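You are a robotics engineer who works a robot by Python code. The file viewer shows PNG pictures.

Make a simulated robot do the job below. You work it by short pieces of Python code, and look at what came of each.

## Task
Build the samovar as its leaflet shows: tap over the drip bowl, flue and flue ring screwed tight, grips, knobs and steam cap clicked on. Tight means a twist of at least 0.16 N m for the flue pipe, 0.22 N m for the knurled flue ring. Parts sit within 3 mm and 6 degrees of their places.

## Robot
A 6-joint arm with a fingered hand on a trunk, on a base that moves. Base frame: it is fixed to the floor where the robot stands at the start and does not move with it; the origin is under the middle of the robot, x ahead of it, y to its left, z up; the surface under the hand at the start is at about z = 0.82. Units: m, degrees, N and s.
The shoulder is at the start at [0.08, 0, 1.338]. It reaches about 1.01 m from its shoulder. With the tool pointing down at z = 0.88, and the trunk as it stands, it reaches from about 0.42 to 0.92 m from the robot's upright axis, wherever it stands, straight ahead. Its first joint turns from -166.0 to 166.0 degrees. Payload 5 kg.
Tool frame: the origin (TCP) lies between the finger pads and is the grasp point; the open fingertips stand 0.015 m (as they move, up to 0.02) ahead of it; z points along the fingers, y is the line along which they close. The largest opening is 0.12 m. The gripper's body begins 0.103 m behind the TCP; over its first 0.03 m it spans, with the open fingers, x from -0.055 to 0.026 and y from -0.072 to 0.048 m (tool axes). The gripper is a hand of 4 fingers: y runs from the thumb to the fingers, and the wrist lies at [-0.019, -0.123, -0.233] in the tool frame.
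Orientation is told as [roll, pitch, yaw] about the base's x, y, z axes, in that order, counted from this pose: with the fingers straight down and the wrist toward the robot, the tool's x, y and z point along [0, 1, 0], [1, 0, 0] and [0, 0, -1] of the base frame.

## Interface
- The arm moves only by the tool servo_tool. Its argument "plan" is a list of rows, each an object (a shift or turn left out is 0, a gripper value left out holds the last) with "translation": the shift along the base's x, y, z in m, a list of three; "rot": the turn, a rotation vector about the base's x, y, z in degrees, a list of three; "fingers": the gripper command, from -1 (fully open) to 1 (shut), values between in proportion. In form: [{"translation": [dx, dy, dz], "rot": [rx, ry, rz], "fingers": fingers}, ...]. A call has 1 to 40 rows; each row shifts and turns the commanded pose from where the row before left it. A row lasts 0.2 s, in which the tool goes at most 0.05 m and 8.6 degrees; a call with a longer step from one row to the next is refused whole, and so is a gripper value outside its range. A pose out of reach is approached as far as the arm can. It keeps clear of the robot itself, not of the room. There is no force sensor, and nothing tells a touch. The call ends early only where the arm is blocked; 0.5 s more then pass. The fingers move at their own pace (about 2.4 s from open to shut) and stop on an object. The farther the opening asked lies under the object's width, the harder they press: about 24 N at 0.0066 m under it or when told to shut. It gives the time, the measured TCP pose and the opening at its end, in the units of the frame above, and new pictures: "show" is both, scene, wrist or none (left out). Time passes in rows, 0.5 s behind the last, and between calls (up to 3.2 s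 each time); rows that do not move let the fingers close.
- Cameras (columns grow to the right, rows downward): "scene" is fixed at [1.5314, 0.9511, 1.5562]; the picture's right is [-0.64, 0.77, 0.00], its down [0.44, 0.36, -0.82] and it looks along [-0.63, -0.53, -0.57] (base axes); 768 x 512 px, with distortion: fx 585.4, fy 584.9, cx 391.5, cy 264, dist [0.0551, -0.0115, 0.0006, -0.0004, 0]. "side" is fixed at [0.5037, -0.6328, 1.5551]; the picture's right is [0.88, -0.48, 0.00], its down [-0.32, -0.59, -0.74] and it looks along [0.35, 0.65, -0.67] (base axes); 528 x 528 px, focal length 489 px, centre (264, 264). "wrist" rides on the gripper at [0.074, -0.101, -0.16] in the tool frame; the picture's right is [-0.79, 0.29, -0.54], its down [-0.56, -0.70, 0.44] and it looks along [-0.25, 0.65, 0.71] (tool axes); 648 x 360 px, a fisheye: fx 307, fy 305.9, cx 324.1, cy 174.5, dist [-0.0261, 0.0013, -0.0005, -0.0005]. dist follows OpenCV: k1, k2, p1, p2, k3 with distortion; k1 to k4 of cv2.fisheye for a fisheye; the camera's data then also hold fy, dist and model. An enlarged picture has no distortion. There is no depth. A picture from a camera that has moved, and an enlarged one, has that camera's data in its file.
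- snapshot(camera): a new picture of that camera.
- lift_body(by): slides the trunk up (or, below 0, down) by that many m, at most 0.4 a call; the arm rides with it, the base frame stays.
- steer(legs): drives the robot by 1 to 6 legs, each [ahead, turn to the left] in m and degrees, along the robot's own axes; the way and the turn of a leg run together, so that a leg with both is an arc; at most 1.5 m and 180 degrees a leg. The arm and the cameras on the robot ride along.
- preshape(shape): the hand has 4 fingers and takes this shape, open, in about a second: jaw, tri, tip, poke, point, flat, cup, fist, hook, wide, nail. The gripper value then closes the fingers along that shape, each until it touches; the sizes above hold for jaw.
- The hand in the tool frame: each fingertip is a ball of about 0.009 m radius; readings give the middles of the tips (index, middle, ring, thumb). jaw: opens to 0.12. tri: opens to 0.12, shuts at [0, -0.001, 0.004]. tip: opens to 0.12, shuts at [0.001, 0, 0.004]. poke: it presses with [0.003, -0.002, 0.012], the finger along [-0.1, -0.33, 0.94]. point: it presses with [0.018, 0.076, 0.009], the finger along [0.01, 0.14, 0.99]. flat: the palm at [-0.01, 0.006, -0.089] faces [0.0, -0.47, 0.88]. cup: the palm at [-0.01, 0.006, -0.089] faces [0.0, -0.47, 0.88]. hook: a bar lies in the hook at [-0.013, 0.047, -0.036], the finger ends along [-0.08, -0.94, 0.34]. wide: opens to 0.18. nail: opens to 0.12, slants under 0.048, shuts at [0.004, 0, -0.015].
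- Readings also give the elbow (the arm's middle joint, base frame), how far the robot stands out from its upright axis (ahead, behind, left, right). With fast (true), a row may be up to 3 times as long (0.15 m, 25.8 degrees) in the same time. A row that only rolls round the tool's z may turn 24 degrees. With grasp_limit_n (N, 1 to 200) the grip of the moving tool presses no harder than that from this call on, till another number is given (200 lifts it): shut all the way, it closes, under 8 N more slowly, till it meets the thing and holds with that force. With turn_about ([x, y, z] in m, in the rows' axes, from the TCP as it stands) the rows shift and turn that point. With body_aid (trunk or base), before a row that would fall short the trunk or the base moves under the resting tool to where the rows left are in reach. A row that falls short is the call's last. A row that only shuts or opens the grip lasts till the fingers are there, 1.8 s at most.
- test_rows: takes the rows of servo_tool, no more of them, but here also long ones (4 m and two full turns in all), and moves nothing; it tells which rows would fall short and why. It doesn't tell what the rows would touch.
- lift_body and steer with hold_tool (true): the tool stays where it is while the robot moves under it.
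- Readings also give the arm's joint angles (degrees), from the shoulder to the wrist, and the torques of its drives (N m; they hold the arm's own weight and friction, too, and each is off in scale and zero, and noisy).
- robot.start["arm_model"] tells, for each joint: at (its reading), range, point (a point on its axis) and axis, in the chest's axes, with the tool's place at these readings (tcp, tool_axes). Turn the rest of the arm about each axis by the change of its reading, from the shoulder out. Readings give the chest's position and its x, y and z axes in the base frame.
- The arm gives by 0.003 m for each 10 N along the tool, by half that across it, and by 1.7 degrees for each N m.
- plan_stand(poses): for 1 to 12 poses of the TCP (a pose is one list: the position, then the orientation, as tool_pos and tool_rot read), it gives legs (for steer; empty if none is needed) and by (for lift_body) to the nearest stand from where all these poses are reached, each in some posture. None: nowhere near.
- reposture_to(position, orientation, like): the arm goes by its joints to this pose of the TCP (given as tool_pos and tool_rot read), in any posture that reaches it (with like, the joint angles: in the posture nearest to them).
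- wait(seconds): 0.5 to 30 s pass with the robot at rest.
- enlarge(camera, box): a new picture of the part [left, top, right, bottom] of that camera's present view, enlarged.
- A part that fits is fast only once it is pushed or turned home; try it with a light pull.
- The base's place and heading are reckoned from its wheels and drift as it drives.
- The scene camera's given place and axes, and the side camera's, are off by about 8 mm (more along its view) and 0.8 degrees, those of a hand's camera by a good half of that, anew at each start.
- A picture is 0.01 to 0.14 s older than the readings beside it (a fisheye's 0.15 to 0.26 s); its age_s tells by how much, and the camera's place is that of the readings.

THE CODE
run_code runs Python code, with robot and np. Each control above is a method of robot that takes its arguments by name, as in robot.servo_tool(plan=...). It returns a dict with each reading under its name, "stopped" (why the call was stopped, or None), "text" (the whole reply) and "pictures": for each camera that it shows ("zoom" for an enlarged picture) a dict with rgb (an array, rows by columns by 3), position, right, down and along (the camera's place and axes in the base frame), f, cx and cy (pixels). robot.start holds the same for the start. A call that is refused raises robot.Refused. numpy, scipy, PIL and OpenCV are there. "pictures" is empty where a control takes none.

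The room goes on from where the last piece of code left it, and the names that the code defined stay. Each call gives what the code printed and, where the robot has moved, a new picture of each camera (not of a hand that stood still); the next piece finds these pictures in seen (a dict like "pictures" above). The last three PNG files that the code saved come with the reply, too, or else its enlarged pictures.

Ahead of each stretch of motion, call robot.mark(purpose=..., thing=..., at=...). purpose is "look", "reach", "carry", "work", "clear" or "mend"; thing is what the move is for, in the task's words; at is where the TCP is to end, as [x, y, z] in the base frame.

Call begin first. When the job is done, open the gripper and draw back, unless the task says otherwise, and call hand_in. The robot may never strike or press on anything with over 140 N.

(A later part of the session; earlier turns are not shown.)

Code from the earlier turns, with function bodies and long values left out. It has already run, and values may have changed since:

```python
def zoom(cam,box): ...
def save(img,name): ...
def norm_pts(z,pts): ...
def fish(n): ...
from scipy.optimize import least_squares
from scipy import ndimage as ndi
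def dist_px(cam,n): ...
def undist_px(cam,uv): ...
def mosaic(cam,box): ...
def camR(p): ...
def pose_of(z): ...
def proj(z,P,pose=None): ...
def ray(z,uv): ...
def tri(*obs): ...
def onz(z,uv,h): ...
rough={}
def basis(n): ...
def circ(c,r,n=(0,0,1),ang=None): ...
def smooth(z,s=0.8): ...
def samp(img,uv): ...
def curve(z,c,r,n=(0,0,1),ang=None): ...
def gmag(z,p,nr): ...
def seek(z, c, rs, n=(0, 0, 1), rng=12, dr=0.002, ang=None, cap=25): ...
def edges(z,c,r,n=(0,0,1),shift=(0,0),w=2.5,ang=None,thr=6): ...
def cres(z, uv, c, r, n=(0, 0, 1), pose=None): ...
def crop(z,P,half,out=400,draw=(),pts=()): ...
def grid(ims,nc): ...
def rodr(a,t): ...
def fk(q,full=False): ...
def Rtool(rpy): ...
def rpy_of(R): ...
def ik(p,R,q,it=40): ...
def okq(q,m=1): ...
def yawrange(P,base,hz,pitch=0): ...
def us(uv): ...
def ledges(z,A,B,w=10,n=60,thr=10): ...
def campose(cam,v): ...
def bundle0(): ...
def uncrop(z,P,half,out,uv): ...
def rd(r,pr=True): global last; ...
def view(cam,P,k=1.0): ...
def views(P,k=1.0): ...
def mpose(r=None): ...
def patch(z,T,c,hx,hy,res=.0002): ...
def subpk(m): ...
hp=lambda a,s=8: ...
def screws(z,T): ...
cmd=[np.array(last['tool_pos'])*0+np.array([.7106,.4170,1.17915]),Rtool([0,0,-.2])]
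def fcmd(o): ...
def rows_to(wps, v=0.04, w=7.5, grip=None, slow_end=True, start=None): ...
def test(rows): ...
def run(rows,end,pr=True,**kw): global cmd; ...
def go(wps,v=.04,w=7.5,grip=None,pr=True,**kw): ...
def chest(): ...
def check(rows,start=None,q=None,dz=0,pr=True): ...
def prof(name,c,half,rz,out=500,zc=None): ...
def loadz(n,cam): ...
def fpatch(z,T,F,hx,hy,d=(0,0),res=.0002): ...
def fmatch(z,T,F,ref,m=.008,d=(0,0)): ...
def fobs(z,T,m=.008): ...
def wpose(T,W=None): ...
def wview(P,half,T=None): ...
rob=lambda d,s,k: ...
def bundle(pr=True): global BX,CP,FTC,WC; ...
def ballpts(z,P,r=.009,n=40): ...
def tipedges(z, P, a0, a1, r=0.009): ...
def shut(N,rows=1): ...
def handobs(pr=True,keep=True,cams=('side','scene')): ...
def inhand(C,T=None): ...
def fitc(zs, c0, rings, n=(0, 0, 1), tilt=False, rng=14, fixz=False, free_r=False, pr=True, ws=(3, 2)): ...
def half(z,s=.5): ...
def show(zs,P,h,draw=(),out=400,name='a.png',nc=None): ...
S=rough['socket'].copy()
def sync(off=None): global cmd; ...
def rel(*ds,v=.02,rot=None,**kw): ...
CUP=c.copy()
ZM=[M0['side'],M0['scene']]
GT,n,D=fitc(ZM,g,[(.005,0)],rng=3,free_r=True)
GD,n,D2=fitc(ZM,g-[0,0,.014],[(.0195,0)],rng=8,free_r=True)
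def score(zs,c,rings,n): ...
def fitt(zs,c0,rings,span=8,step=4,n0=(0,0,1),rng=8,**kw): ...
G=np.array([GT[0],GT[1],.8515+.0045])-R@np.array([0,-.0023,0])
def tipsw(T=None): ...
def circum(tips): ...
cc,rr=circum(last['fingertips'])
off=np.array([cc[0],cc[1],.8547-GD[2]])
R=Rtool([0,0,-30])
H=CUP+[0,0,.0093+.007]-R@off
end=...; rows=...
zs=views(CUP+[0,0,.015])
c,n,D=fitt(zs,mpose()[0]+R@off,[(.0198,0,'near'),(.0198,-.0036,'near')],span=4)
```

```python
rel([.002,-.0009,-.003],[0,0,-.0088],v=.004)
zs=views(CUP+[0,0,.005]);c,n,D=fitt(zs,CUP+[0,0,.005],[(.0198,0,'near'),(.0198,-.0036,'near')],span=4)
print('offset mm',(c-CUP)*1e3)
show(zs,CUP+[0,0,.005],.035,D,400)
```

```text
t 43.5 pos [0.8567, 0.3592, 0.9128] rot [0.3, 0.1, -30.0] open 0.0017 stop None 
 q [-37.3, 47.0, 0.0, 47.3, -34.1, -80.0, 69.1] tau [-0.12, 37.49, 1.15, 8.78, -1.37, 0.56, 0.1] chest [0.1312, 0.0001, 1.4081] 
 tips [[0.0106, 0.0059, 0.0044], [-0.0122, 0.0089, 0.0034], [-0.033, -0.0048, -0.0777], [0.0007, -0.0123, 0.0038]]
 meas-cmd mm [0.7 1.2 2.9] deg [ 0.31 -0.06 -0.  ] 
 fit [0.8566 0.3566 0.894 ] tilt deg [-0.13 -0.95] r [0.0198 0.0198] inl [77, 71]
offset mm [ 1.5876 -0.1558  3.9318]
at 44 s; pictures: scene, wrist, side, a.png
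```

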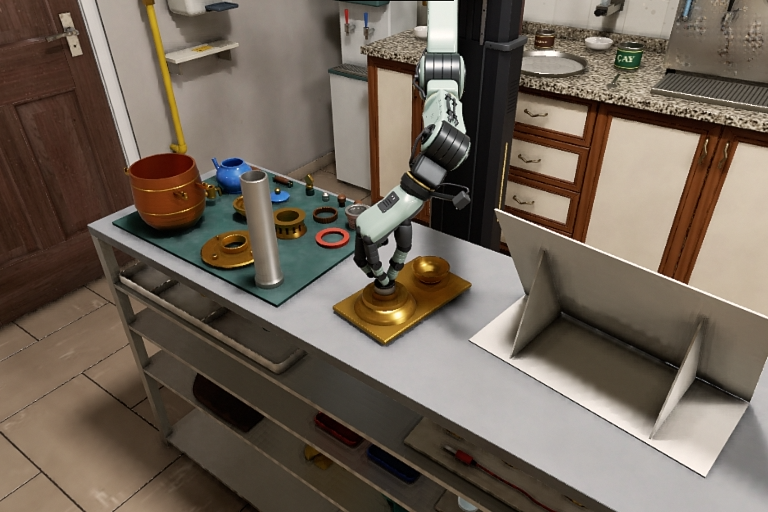

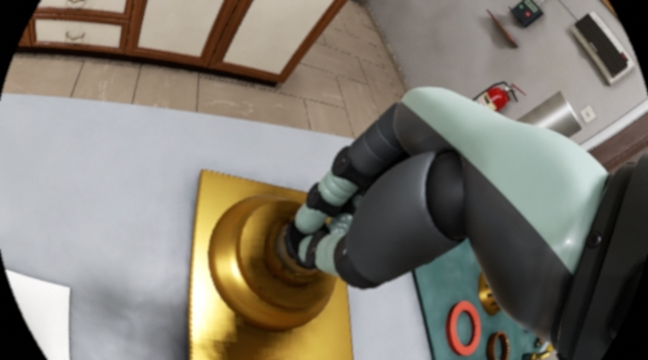

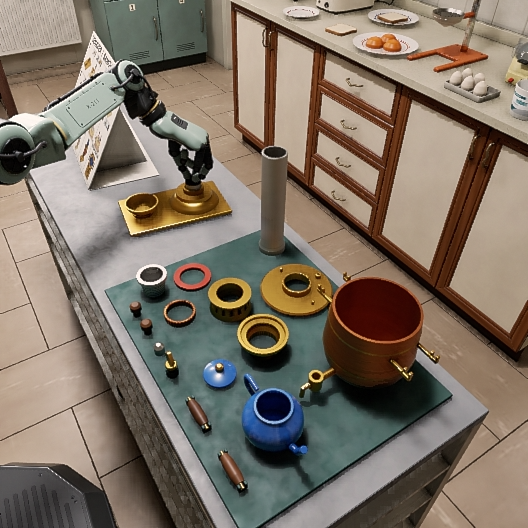

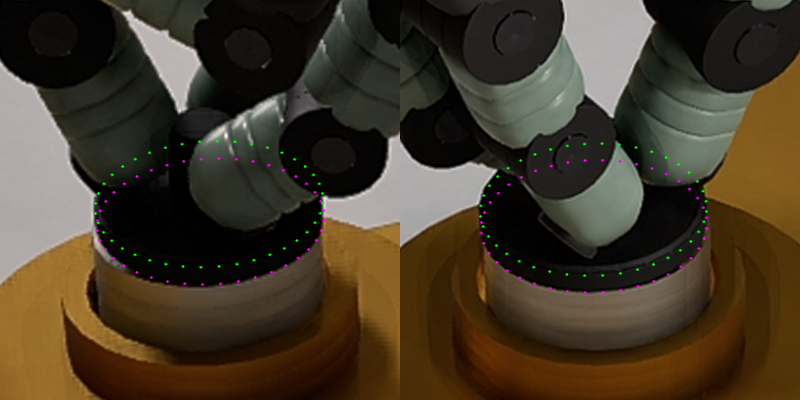

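```python
rel([-.0014,-.0005,0],v=.002,pr=False)
robot.mark(purpose='clear',thing='grate',at=[0.855,0.33,0.99])
rows,end=rows_to([(cmd[0]+[0,0,.025],None),(cmd[0]+[0,-.02,.08],Rtool([0,0,-18]))],v=.035,grip=.04)
run([{'fingers':fcmd(.026)}]+rows,end)
zs=views(CUP+[0,0,.005]);c,n,D=fitt(zs,CUP+[0,0,.004],[(.0198,0),(.0198,-.0036,'near'),(.0054,.016)],span=0)
print('offset mm',(c-S)*1e3)
F0=rough['flue'].copy()
fb,n,D2=fitc(ZM,[F0[0],F0[1],.8303],[(.0295,0,'near'),(.0295,.012,'near')],rng=3,free_r=True)
save(grid([crop(z,CUP+[0,0,.005],.035,400,draw=D) for z in zs]+[crop(z,fb+[0,0,.012],.04,400,draw=D2+[circ(fb+[0,0,.02],.026)[::3]]) for z in ZM]+[crop(z,F0-[0,0,.01],.04,400,draw=[circ(F0,.0222)[::3],circ(F0-[0,0,.002],.026)[::3]]) for z in ZM],2),'a.png')
```

```text
meas-cmd mm [3.1 0.7 0.8] deg [ 0.31 -0.06 -0.  ] 
t 46.4 pos [0.8557, 0.3368, 0.9905] rot [0.2, 0.1, -17.6] open 0.0394 stop None 
 q [-34.5, 42.3, 0.0, 69.9, -28.3, -87.5, 47.1] tau [-0.36, 37.39, 0.71, 8.25, -0.94, 0.81, 0.01] chest [0.1313, 0.0004, 1.408] 
 tips [[0.0122, 0.0276, 0.0039], [-0.0128, 0.0292, 0.0044], [-0.0331, -0.009, -0.0652], [0.0001, -0.0297, 0.0032]]
 meas-cmd mm [ 1.1 -0.7  0.6] deg [0.22 0.03 0.4 ] 
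 fit [0.8546 0.3563 0.894 ] tilt deg [-0.3   0.19] r [0.0198 0.0198 0.0054] inl [180, 168]
offset mm [-0.2941  0.2985 15.971 ]
 fit [0.9406 0.11   0.8291] tilt deg [-0.  0.] r [0.0297 0.0299] inl [113, 109]
at 46 s; pictures: scene, wrist, side, a.png
```

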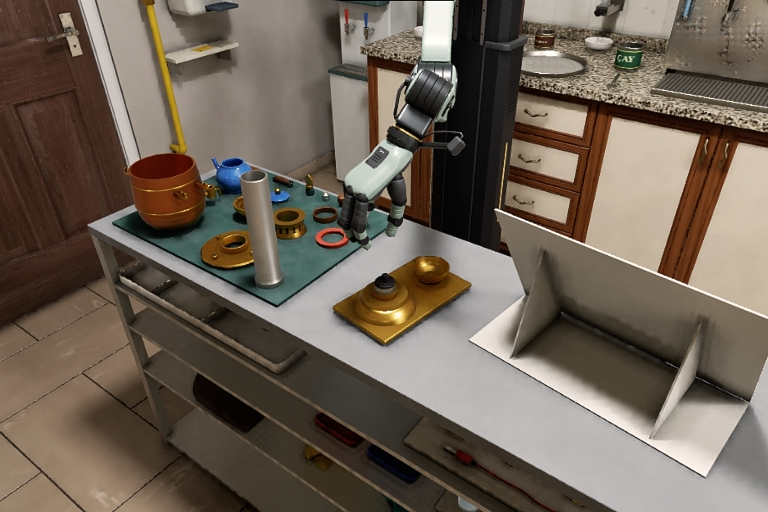

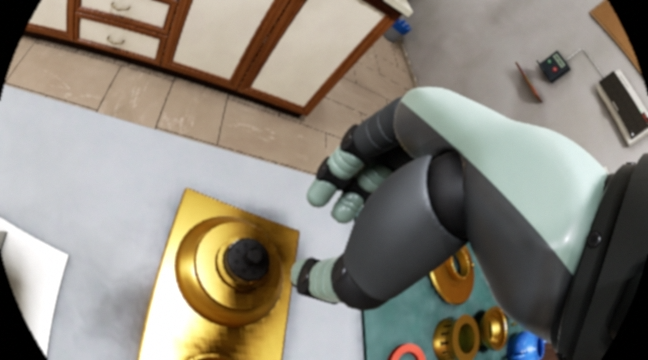

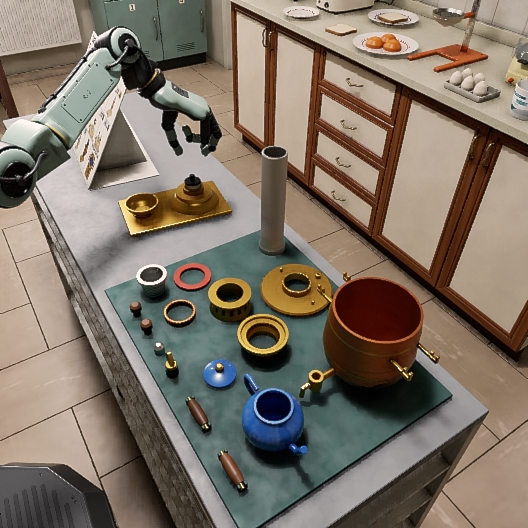

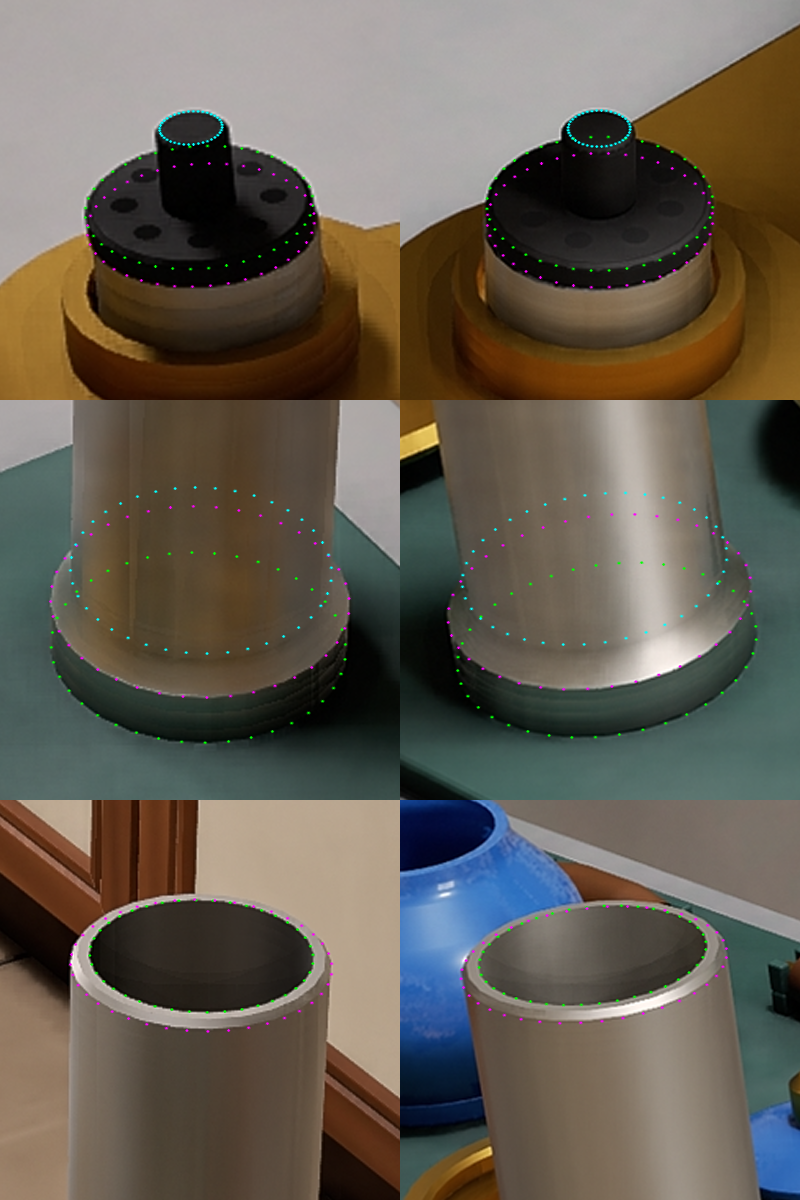

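```python
R=Rtool([0,0,70]);G=F0+[0,0,-.017]-R@np.array([0,.001,0])
robot.mark(purpose='reach',thing='flue pipe',at=[float(x) for x in G])
rows,end=rows_to([((.88,.25,1.09),Rtool([0,0,15])),(G+[-.01,.02,.07],Rtool([0,0,62])),(G+[0,0,.055],R),(G+[0,0,.036],R)],grip=.074,w=8.3)
check(rows);run(rows,end);h=handobs()
z=half(wview(F0,.035));c,n,D=fitc([z],F0,[(.0222,0)],rng=25,fixz=True);print('wrist sees flue off by',(c-F0)*1e3);show([z],F0,.05,D,300)
```

```text
13 rows; qmin [-33.  41.  50. -26. -98. -63.] qmax [  1.  61.  87.  35. -88.  42.] step 11.0 err 0.0 OK
t 49.3 pos [0.9418, 0.1078, 1.0928] rot [-0.1, 0.1, 70.1] open 0.0729 stop None 
 q [0.9, 61.4, 0.0, 48.7, 34.8, -95.3, -63.3] tau [-0.58, 41.4, 1.08, 7.92, 1.22, 0.49, 0.15] chest [0.131, 0.0004, 1.4081] 
 tips [[0.0125, 0.0453, 0.005], [-0.0114, 0.046, 0.0056], [-0.0331, -0.009, -0.0652], [-0.0007, -0.0467, 0.0032]]
 meas-cmd mm [ 1.5 -1.2  0.9] deg [-0.13 -0.06  0.1 ] 
 hand seen [('scene', 0), ('scene', 1)] seen-read mm [-1.8  1.3 -0.2] seen-cmd [-0.3  0.1  0.7]
 fit [0.9417 0.1093 1.0729] tilt deg [0. 0.] r [0.0222] inl [98]
wrist sees flue off by [ 1.0022 -0.6524 -0.    ]
at 49 s; pictures: scene, wrist, side, a.png
```

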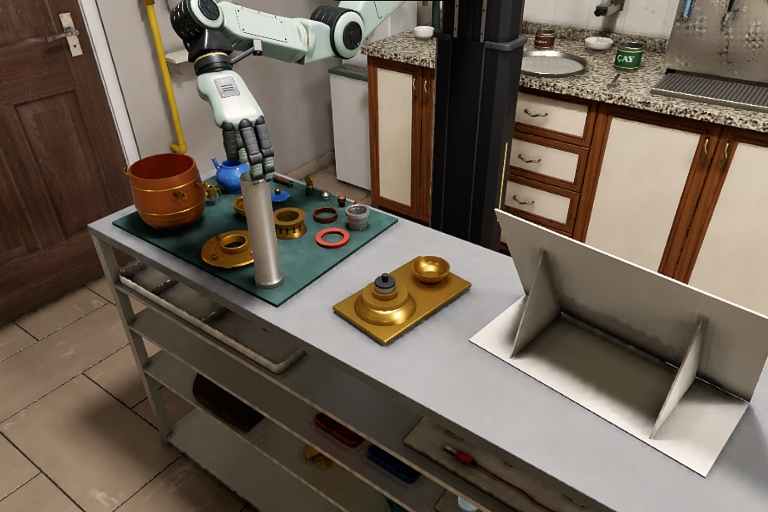

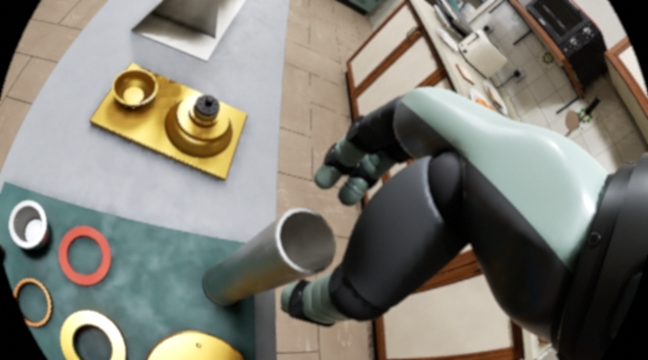

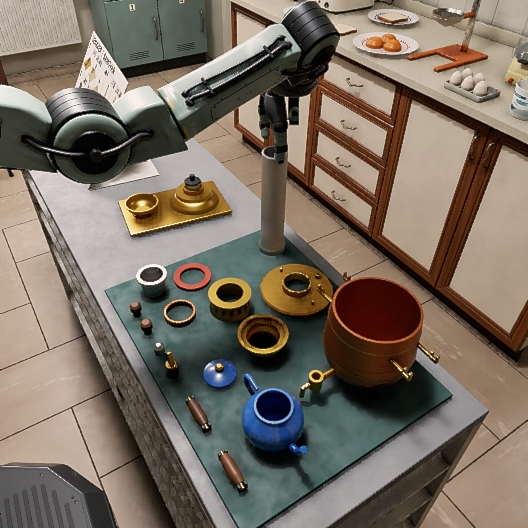

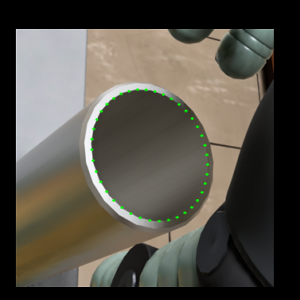

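```python
def silh(z,c,n,r,h0,h1,N=30):
    cc=pose_of(z)[0];v=cc-c;vp=v-n*(v@n);d=np.linalg.norm(vp);e1=vp/d;e2=np.cross(n,e1);ca=r/d;sa_=np.sqrt(1-ca*ca)
    return [c+r*(ca*e1+s*sa_*e2)+np.linspace(h0,h1,N)[:,None]*n for s in (1,-1)]
def pedges(z,P,w,shift=(0,0),thr=4):
    p=proj(z,P)+np.array(shift);t=np.gradient(p,axis=0);t/=np.linalg.norm(t,axis=1)[:,None];nr=np.c_[t[:,1],-t[:,0]];s=np.arange(-w,w+.01,.25)
    g=ndi.gaussian_filter1d(gmag(z,p[:,None]+nr[:,None]*s[None,:,None],nr[:,None]),1.5,axis=1,mode='nearest');i=g.argmax(1);q=p+nr*s[i][:,None];H_,W_=z['rgb'].shape[:2]
    return q[(i>0)&(i<len(s)-1)&(g.max(1)>thr)&(q[:,0]>2)&(q[:,0]<W_-2)&(q[:,1]>2)&(q[:,1]<H_-2)]
def lres(z,E,c,n,r):
    cc,R=pose_of(z);d=np.c_[(E-[z['cx'],z['cy']])/z['f'],np.ones(len(E))]@R.T;m=np.cross(d,n);m/=np.linalg.norm(m,axis=1)[:,None]
    return (np.abs(m@(c-cc))-r)*z['f']/((c-cc)@R[:,2])
def fitrev(zs,c,n,rings,cyls,ws=(10,5,2.5),pr=True,tiltw=10):
    c=np.array(c,float);n=np.array(n,float);a,b,n0=basis((0,0,1));c0=c.copy()
    for w in ws:
        items=[]
        for z in zs:
            for rg in rings:
                ang=np.linspace(0,2*np.pi,120,endpoint=False)
                if len(rg)>2:
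                    aa,bb,_=basis(n);v=pose_of(z)[0]-c;cs=np.cos(ang-np.arctan2(v@bb,v@aa));ang=ang[cs>0] if rg[2]=='near' else ang[cs<0]
                E=edges(z,c+n*rg[1],rg[0],n,w=w,ang=ang,thr=4)
                if len(E): items.append((z,'c',rg,E))
            for cy in cyls:
                for P in silh(z,c,n,*cy,N=40):
                    E=pedges(z,P,w)
                    if len(E): items.append((z,'l',cy,E))
        def f(x):
            nn=np.array([x[3],x[4],np.sqrt(1-x[3]**2-x[4]**2)])
            return np.concatenate([cres(z,E,x[:3]+nn*g[1],g[0],nn) if k=='c' else lres(z,E,x[:3],nn,g[0]) for z,k,g,E in items]+[(x[:3]-c0)*30,x[3:]*tiltw])
        s=least_squares(f,np.r_[c,n[:2]],x_scale=1e-3,loss='cauchy',f_scale=max(.5,w/4));c=s.x[:3];n=np.r_[s.x[3:5],np.sqrt(1-s.x[3]**2-s.x[4]**2)]
    if pr: print(' fit',c,'tilt deg',np.round(np.degrees(n[:2]),2),'inliers',int((np.abs(s.fun)<.8).sum()),'/',len(s.fun))
    return c,n,[circ(c+n*rg[1],rg[0],n)[::3] for rg in rings]
rel([0,0,-.0365],v=.018,pr=False);shut(16)
cc,rr=circum(last['fingertips']);print(cc,rr)
robot.mark(purpose='carry',thing='flue pipe',at=[float(S[0]),float(S[1]),1.098])
G1=cmd[0].copy();H=G1+(S-F0)*[1,1,0]+[0,0,.918-.829]
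rows,end=rows_to([(G1+[0,0,.03],None),(G1+[-.015,.045,.085],None),(H+[.006,-.06,.022],None),(H+[0,0,.014],None),(H,None)],v=.03)
check(rows);run(rows,end);handobs()
zs=views(S+[0,0,.045]);zt=views(S+[0,0,.2])
FR=[(.0298,0,'near'),(.0299,.012,'near')]
c,n,D=fitc(zs,[S[0],S[1],.918],FR,rng=20)
c,n,D=fitrev(zs+zt,c,n,FR,[(.026,.025,.2)])
print('offset mm',(c-S)*1e3)
save(grid([crop(z,S+[0,0,.03],.06,450,draw=D) for z in zs]+[crop(z,S+[0,0,.2],.06,450,draw=silh(z,c,n,.026,.02,.24)) for z in zt],2),'a.png')
```

```text
meas-cmd mm [-0.5 -1.9  2. ] deg [-0.22 -0.03  0.  ] 
t 52.3 pos [0.9399, 0.1074, 1.0573] rot [-0.1, 0.1, 70.0] open 0.0451 stop None 
 q [0.9, 59.3, 0.0, 46.8, 34.6, -92.1, -65.4] tau [0.25, 41.78, 1.61, 7.92, 1.43, 0.42, 0.2] chest [0.1314, 0.0, 1.408] 
 tips [[0.0107, 0.03, 0.0039], [-0.0124, 0.0307, 0.0038], [-0.0328, -0.0074, -0.0712], [0.0006, -0.0325, 0.0029]]
 meas-cmd mm [-0.4 -1.6  1.9] deg [-0.13 -0.06  0.  ] 
[-0.0018 -0.0001] 0.032535795195948576
13 rows; qmin [ -21.   57.   48.   27. -103.  -64.] qmax [  1.  61.  72.  35. -93. -39.] step 4.0 err 0.0 OK
t 56.1 pos [0.8559, 0.3561, 1.1438] rot [-0.1, 0.2, 70.0] open 0.0448 stop None 
 q [-20.9, 57.0, 0.0, 67.4, 27.3, -97.5, -39.1] tau [-0.36, 43.37, 0.96, 8.72, 1.22, 1.04, 0.28] chest [0.1318, 0.0004, 1.4081] 
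 tips [[0.0107, 0.03, 0.0039], [-0.0124, 0.0307, 0.0038], [-0.0323, -0.0048, -0.0775], [0.0006, -0.0325, 0.0029]]
 meas-cmd mm [ 1.3  1.  -0.6] deg [-0.22 -0.03  0.  ] 
 hand seen [('scene', 0), ('scene', 1)] seen-read mm [-1.4  1.3  0.5] seen-cmd [-0.1  2.3 -0.1]
 fit [0.8552 0.3576 0.9168] tilt deg [-0. -0.] r [0.0298 0.0299] inl [77, 104]
 fit [0.8553 0.3577 0.9168] tilt deg [-0.06 -0.25] inliers 354 / 429
offset mm [ 0.3478  1.7317 38.7949]
at 56 s; pictures: scene, wrist, side, a.png
```

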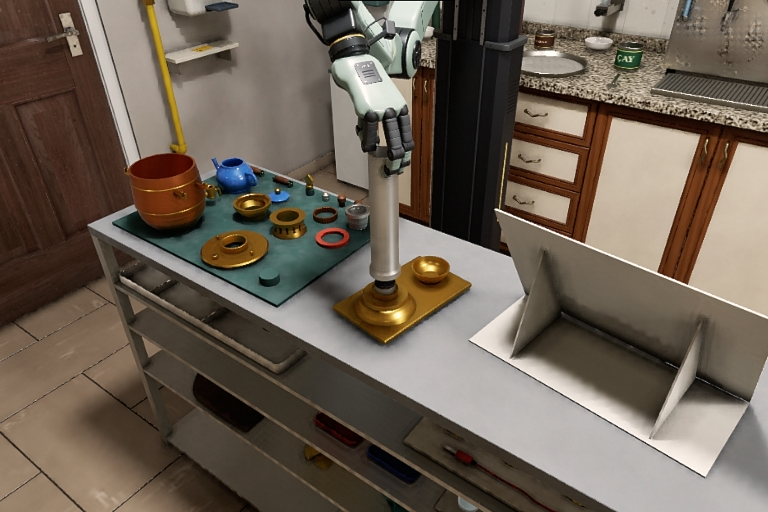

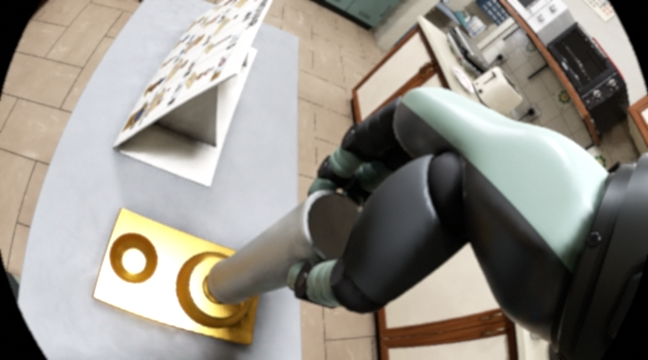

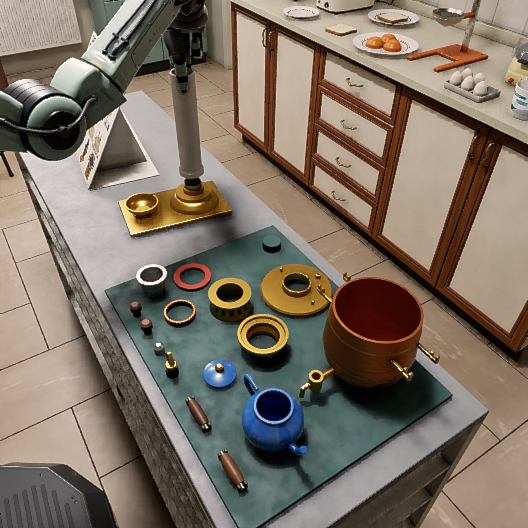

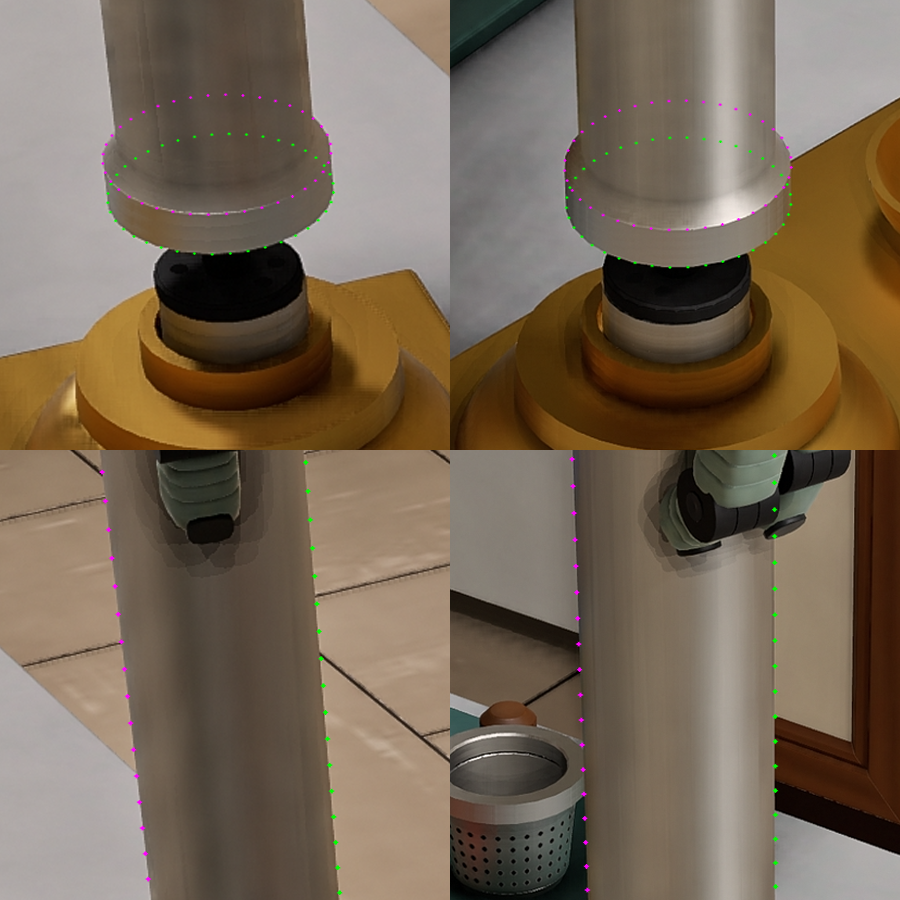

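```python
def flue_meas(z0,showit=True):
    global zs,zt
    zs=views(S+[0,0,.01]);zt=views(S+[0,0,.17])
    c,n,D=fitc(zs,[S[0],S[1],z0],FR,rng=12,pr=False)
    c,n,D=fitrev(zs+zt,c,n,FR,[(.026,.025,.2)],ws=(8,4,2.5))
    print('offset mm',(c-S)*1e3)
    if showit: show(zs,S+[0,0,.005],.05,D,400)
    return c,n
rel([-.0003,-.0016,-.012],[0,0,-.0225],v=.009)
c,n=flue_meas(S[2]+.004)
```

```text
t 57.6 pos [0.8545, 0.3536, 1.1097] rot [-0.1, 0.2, 70.0] open 0.0441 stop None 
 q [-20.7, 54.1, 0.0, 67.5, 27.2, -95.0, -40.6] tau [-0.21, 43.32, 0.78, 9.13, 1.21, 1.1, 0.1] chest [0.1318, 0.0003, 1.4081] 
 tips [[0.0107, 0.03, 0.0039], [-0.0124, 0.0307, 0.0038], [-0.0323, -0.0048, -0.0775], [0.0006, -0.0325, 0.0029]]
 meas-cmd mm [ 0.2  0.1 -0.2] deg [-0.22 -0.03  0.  ] 
 fit [0.8546 0.3542 0.8829] tilt deg [-0.15 -0.26] inliers 413 / 435
offset mm [-0.336  -1.7931  4.8082]
at 58 s; pictures: scene, wrist, side, a.png
```

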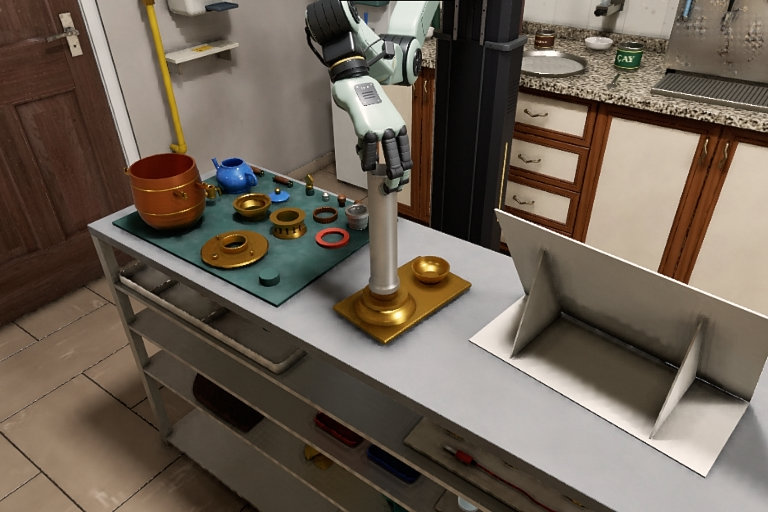

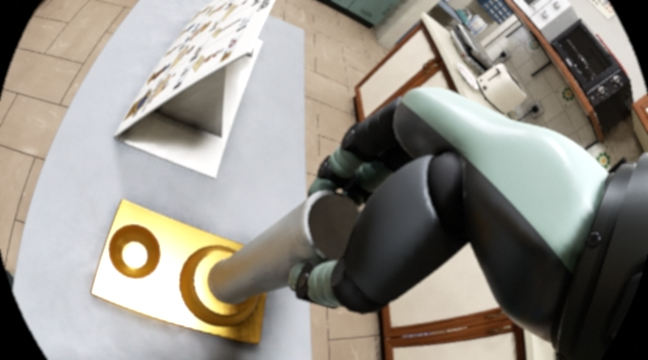

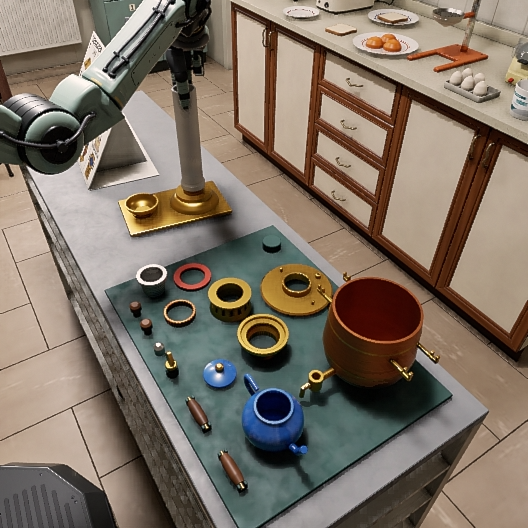

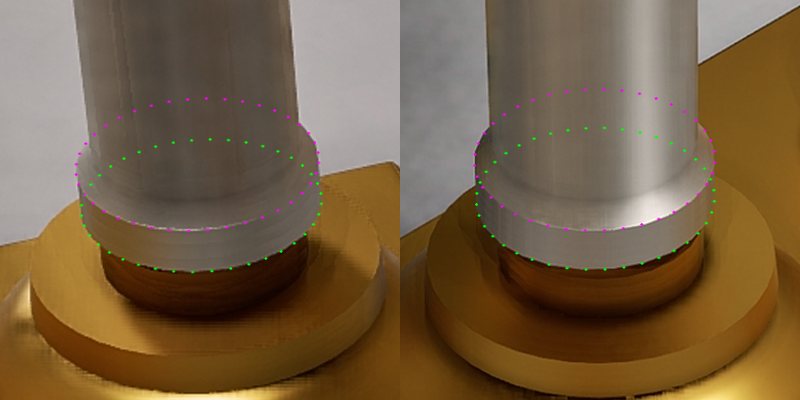

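```python
rel([.0003,.0017,-.001],[0,0,-.002],[0,0,-.009],v=.003)
c,n=flue_meas(S[2]-.006)
```

```text
t 59.0 pos [0.8542, 0.3554, 1.1039] rot [-0.2, 0.0, 70.1] open 0.0446 stop None 
 q [-20.9, 53.7, 0.0, 66.9, 27.2, -94.0, -41.0] tau [0.51, 33.11, 0.71, 6.27, -0.04, 0.65, -0.15] chest [0.1289, -0.0009, 1.4066] 
 tips [[0.0128, 0.0301, 0.0039], [-0.0124, 0.0307, 0.0038], [-0.0323, -0.0048, -0.0775], [0.0006, -0.0325, 0.0029]]
 meas-cmd mm [-0.4  0.2  6. ] deg [-0.07 -0.19  0.1 ] 
 fit [0.8584 0.3608 0.872 ] tilt deg [0.6  0.24] inliers 144 / 245
offset mm [ 3.4555  4.7884 -6.0157]
at 59 s; pictures: scene, wrist, side, a.png
```

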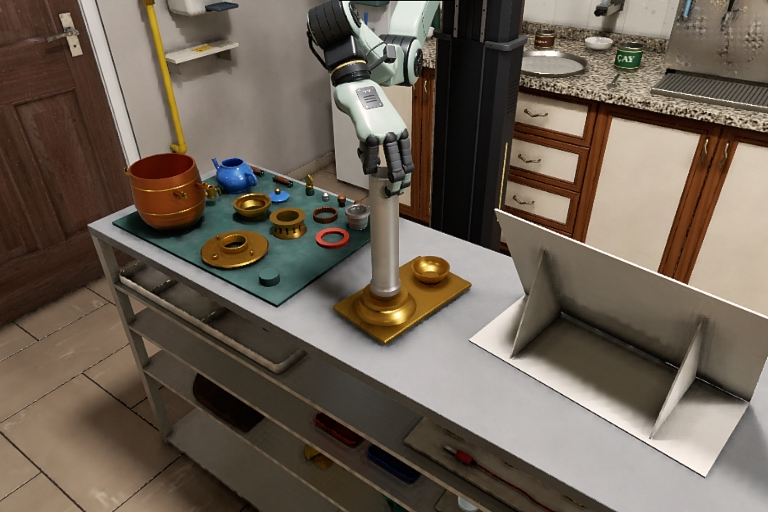

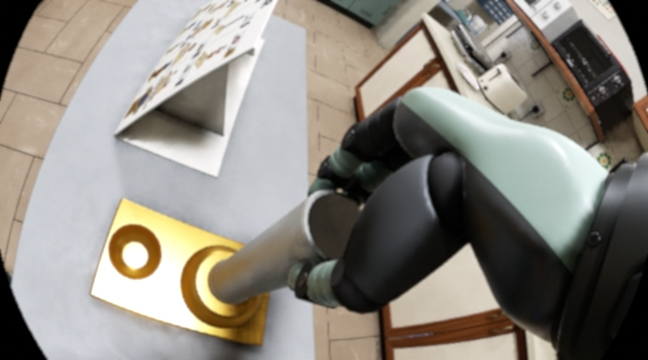

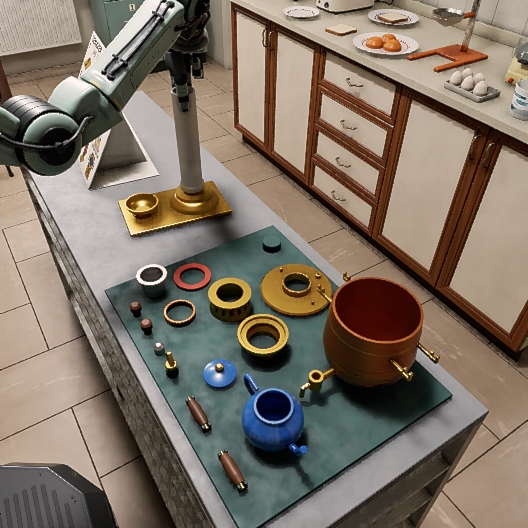

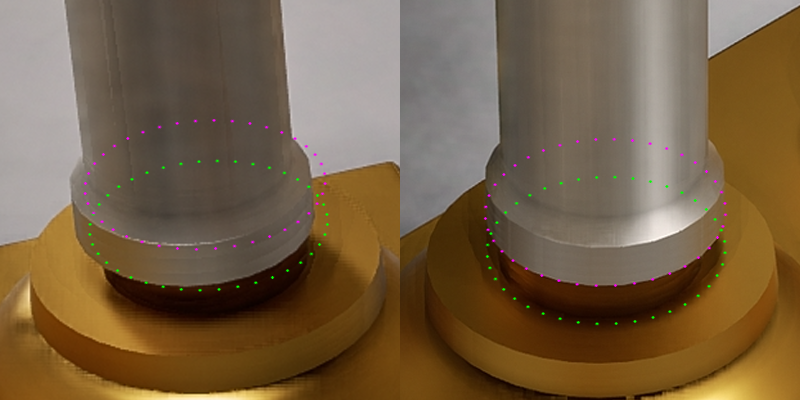

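```python
c,n,D=fitc(zs,S+[0,0,-.0005],FR,rng=14)
c,n,D=fitrev(zs+zt,c,n,FR,[(.026,.025,.2)],ws=(14,8,4,2.5));print((c-S)*1e3)
c2,n2,D2=fitc(zs,S,[(.0438,-.012,'near')],rng=4,fixz=True);print((c2-S)*1e3)
save(grid([crop(z,S,.05,400,draw=D+D2) for z in zs]+[crop(z,S+[0,0,.17],.06,400,draw=silh(z,c,n,.026,.02,.24)) for z in zt],2),'a.png')
```

```text
fit [0.853  0.356  0.8779] tilt deg [-0.  0.] r [0.0298 0.0299] inl [103, 113]
 fit [0.8531 0.3561 0.8779] tilt deg [-0.13 -0.16] inliers 423 / 437
[-1.851   0.119  -0.1854]
 fit [0.8549 0.356  0.8781] tilt deg [-0.  0.] r [0.0438] inl [57, 57]
[-0.0108 -0.0109  0.    ]
at 59 s; pictures: a.png
```

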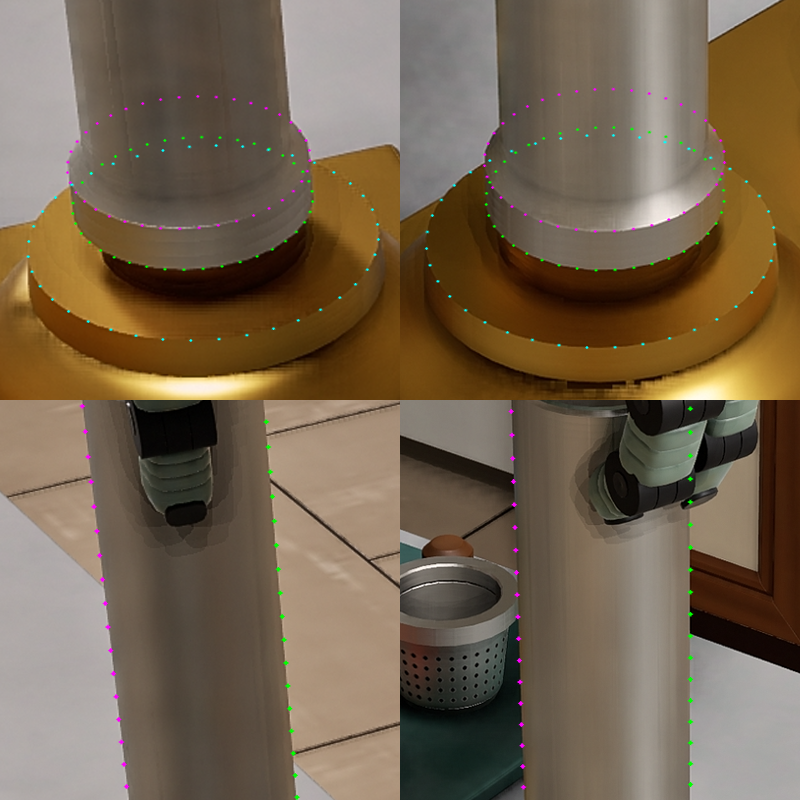

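```python
robot.mark(purpose='mend',thing='flue pipe',at=[float(S[0]),float(S[1]),1.098])
rel([0,0,.008],[.001,0,0],v=.003)
c,n=flue_meas(S[2]+.001,False);h=handobs(keep=False);save(np.zeros((8,8,3)),'a.png')
```

```text
t 60.3 pos [0.8559, 0.3552, 1.1066] rot [0.0, 0.2, 70.0] open 0.0446 stop None 
 q [-20.8, 54.1, 0.0, 66.7, 27.1, -94.4, -40.8] tau [-0.57, 43.84, 0.67, 9.44, 1.11, 1.08, 0.12] chest [0.1314, 0.0002, 1.4068] 
 tips [[0.0128, 0.0301, 0.0039], [-0.0124, 0.0307, 0.0038], [-0.0323, -0.0048, -0.0775], [0.0006, -0.0325, 0.0029]]
 meas-cmd mm [0.3 0.  0.7] deg [-0.19  0.07 -0.  ] 
 fit [0.8572 0.3559 0.879 ] tilt deg [-0.73 -0.13] inliers 395 / 433
offset mm [ 2.3209 -0.1632  0.937 ]
 hand seen [('scene', 0), ('scene', 1)] seen-read mm [-1.5  1.3 -0. ] seen-cmd [-1.2  1.3  0.7]
at 60 s; pictures: scene, wrist, side, a.png
```

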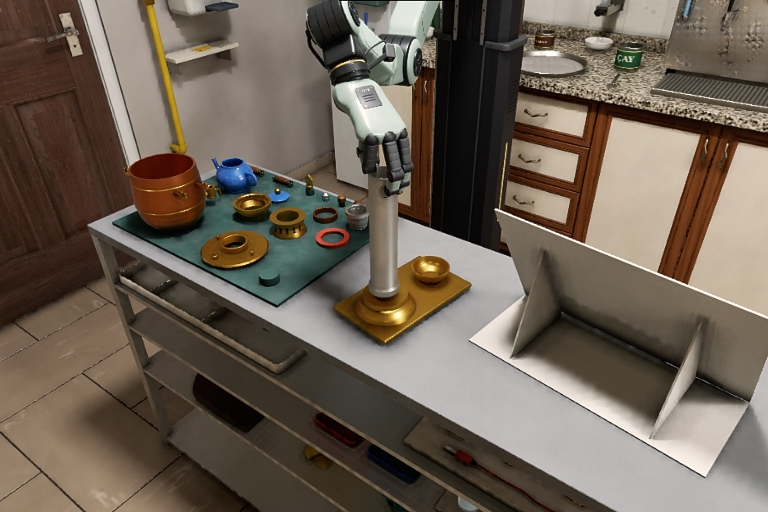

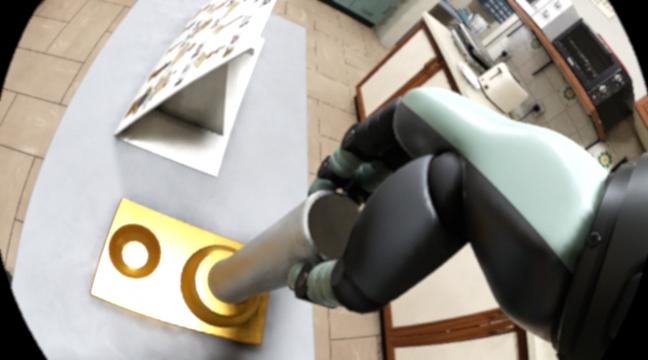

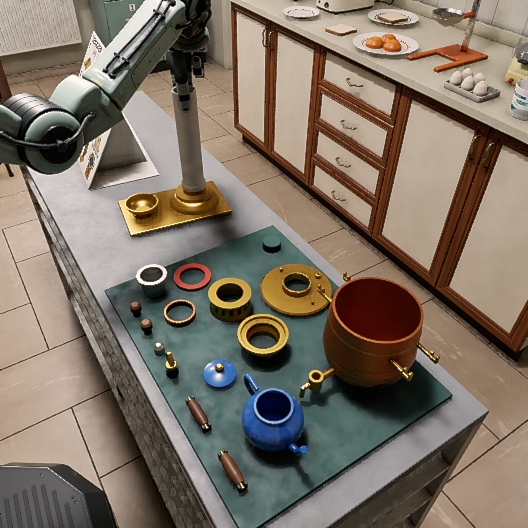

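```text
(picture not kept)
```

```python
rel([0,0,0],rot=[.03,.55,0],w=.3,pr=False)
c,n=flue_meas(S[2]+.001,False);print(last['fingertips'],last['joint torques']);save(np.zeros((8,8,3)),'a.png')
```

```text
meas-cmd mm [-0.8 -0.7  0.7] deg [ 0.33 -0.15 -0.  ] 
 fit [0.8535 0.3577 0.8788] tilt deg [ 0.26 -0.82] inliers 395 / 435
offset mm [-1.4585  1.6645  0.7617]
[[0.0128, 0.0301, 0.0039], [-0.0124, 0.0307, 0.0038], [-0.0323, -0.0048, -0.0775], [0.0006, -0.0325, 0.0029]] [0.11, 44.11, 1.19, 9.09, 1.25, 1.04, 0.21]
at 61 s; pictures: scene, wrist, side, a.png
```

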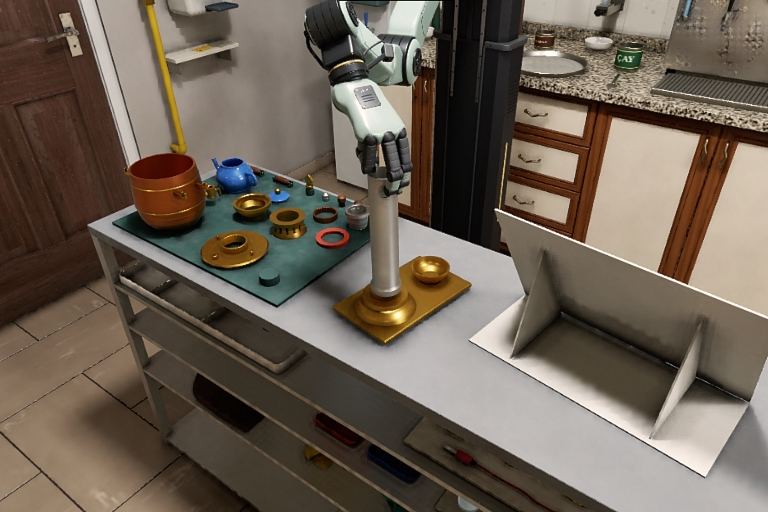

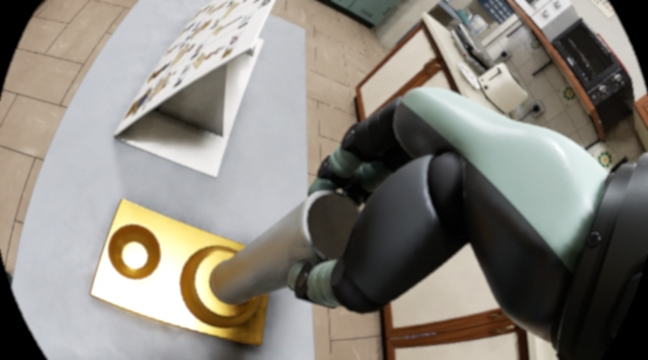

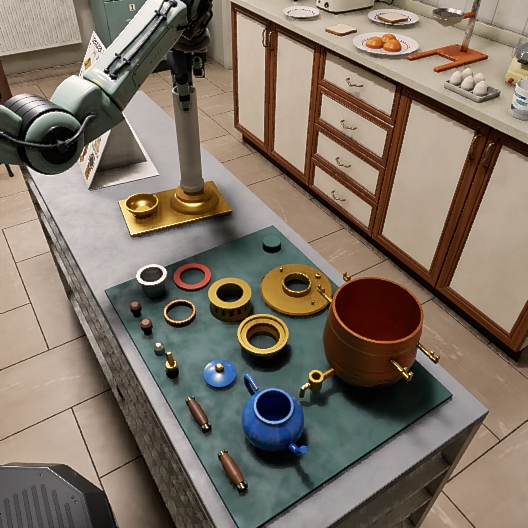

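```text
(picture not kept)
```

```python
def flue_q(c,n):
    global zs
    zs=views(S+[0,0,.03])
    c,n_,D=fitc(zs,c,FR,n=n,rng=10,pr=False)
    c,n,D=fitrev(zs,c,n,FR,[(.026,.025,.13)],ws=(6,3,2),pr=False)
    print('  offset mm',np.round((c-S)*1e3,2),'tilt',np.round(np.degrees(n[:2]),2),'q',last['joint angles'],'tau2',last['joint torques'][1]);return c,n
for it in range(4):
    d=(S-c)*[1,1,0]
    if np.linalg.norm(d)<.0005: break
    rel(d*.75,v=.001,pr=False);c,n=flue_q(c+d*.75,n)
save(np.zeros((8,8,3)),'a.png')
```

```text
meas-cmd mm [0.  0.5 0.8] deg [ 0.23 -0.11 -0.  ] 
  offset mm [ 0.28 -0.34  0.77] tilt [ 0.26 -0.52] q [-20.4, 54.2, 0.0, 66.3, 27.7, -94.3, -40.9] tau2 43.56
at 62 s; pictures: scene, wrist, side, a.png
```

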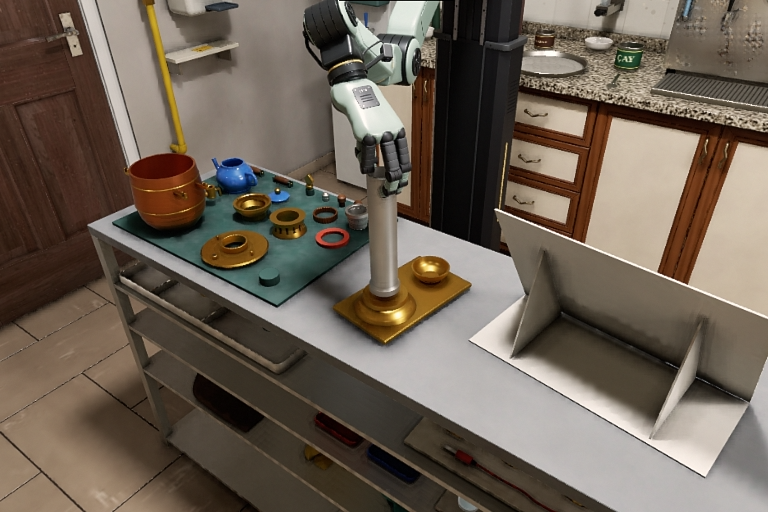

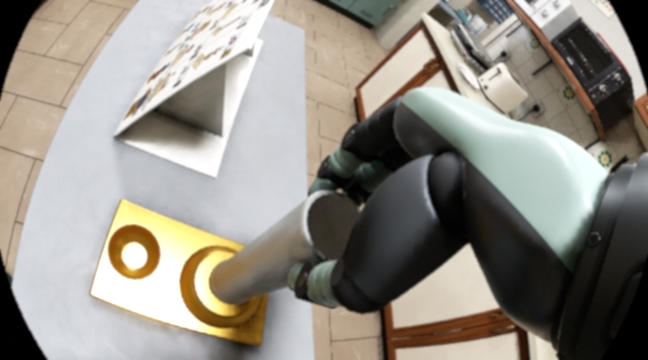

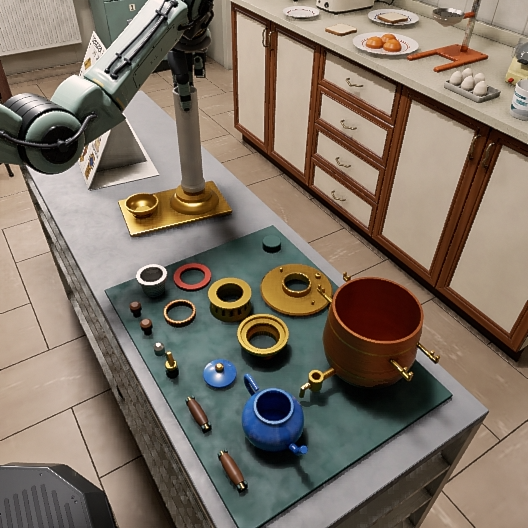

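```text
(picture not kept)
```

```python
rd(robot.wait(seconds=1.0),False);c,n=flue_q(c,n);save(np.zeros((8,8,3)),'a.png')
```

```text
offset mm [ 1.23 -0.46  0.83] tilt [-0.13 -0.63] q [-20.4, 54.2, 0.0, 66.3, 27.7, -94.3, -40.9] tau2 43.6
at 63 s; pictures: scene, wrist, side, a.png
```

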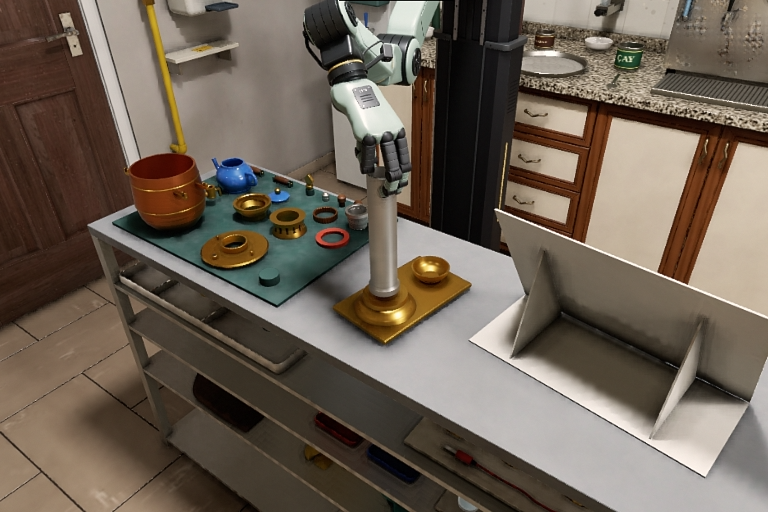

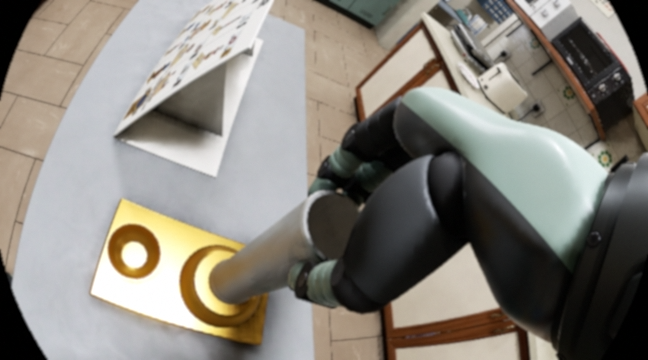

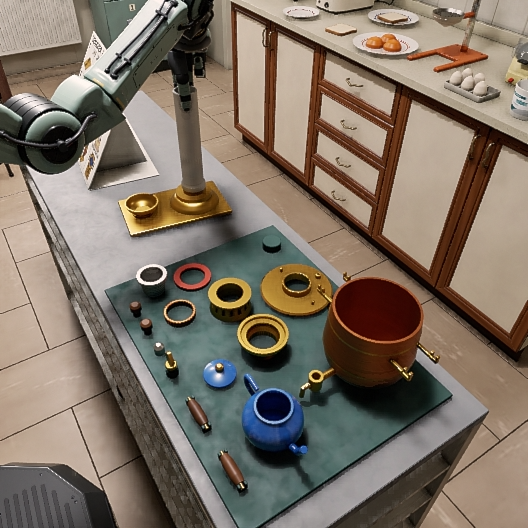

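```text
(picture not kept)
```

```python
rel([-.0005,.0003,0],[0,0,-.003],v=.0008,pr=False);c,n=flue_q(S+[0,0,-.001],n);show(zs,S,.05,[circ(c,.0298,n)[::3]],300)
```

```text
meas-cmd mm [-0.7  0.3  0.7] deg [ 0.23 -0.11 -0.  ] 
  offset mm [ 0.54  0.38 -1.83] tilt [-0.08 -0.6 ] q [-20.5, 54.0, 0.0, 66.2, 27.7, -94.0, -41.0] tau2 43.1
at 64 s; pictures: scene, wrist, side, a.png
```

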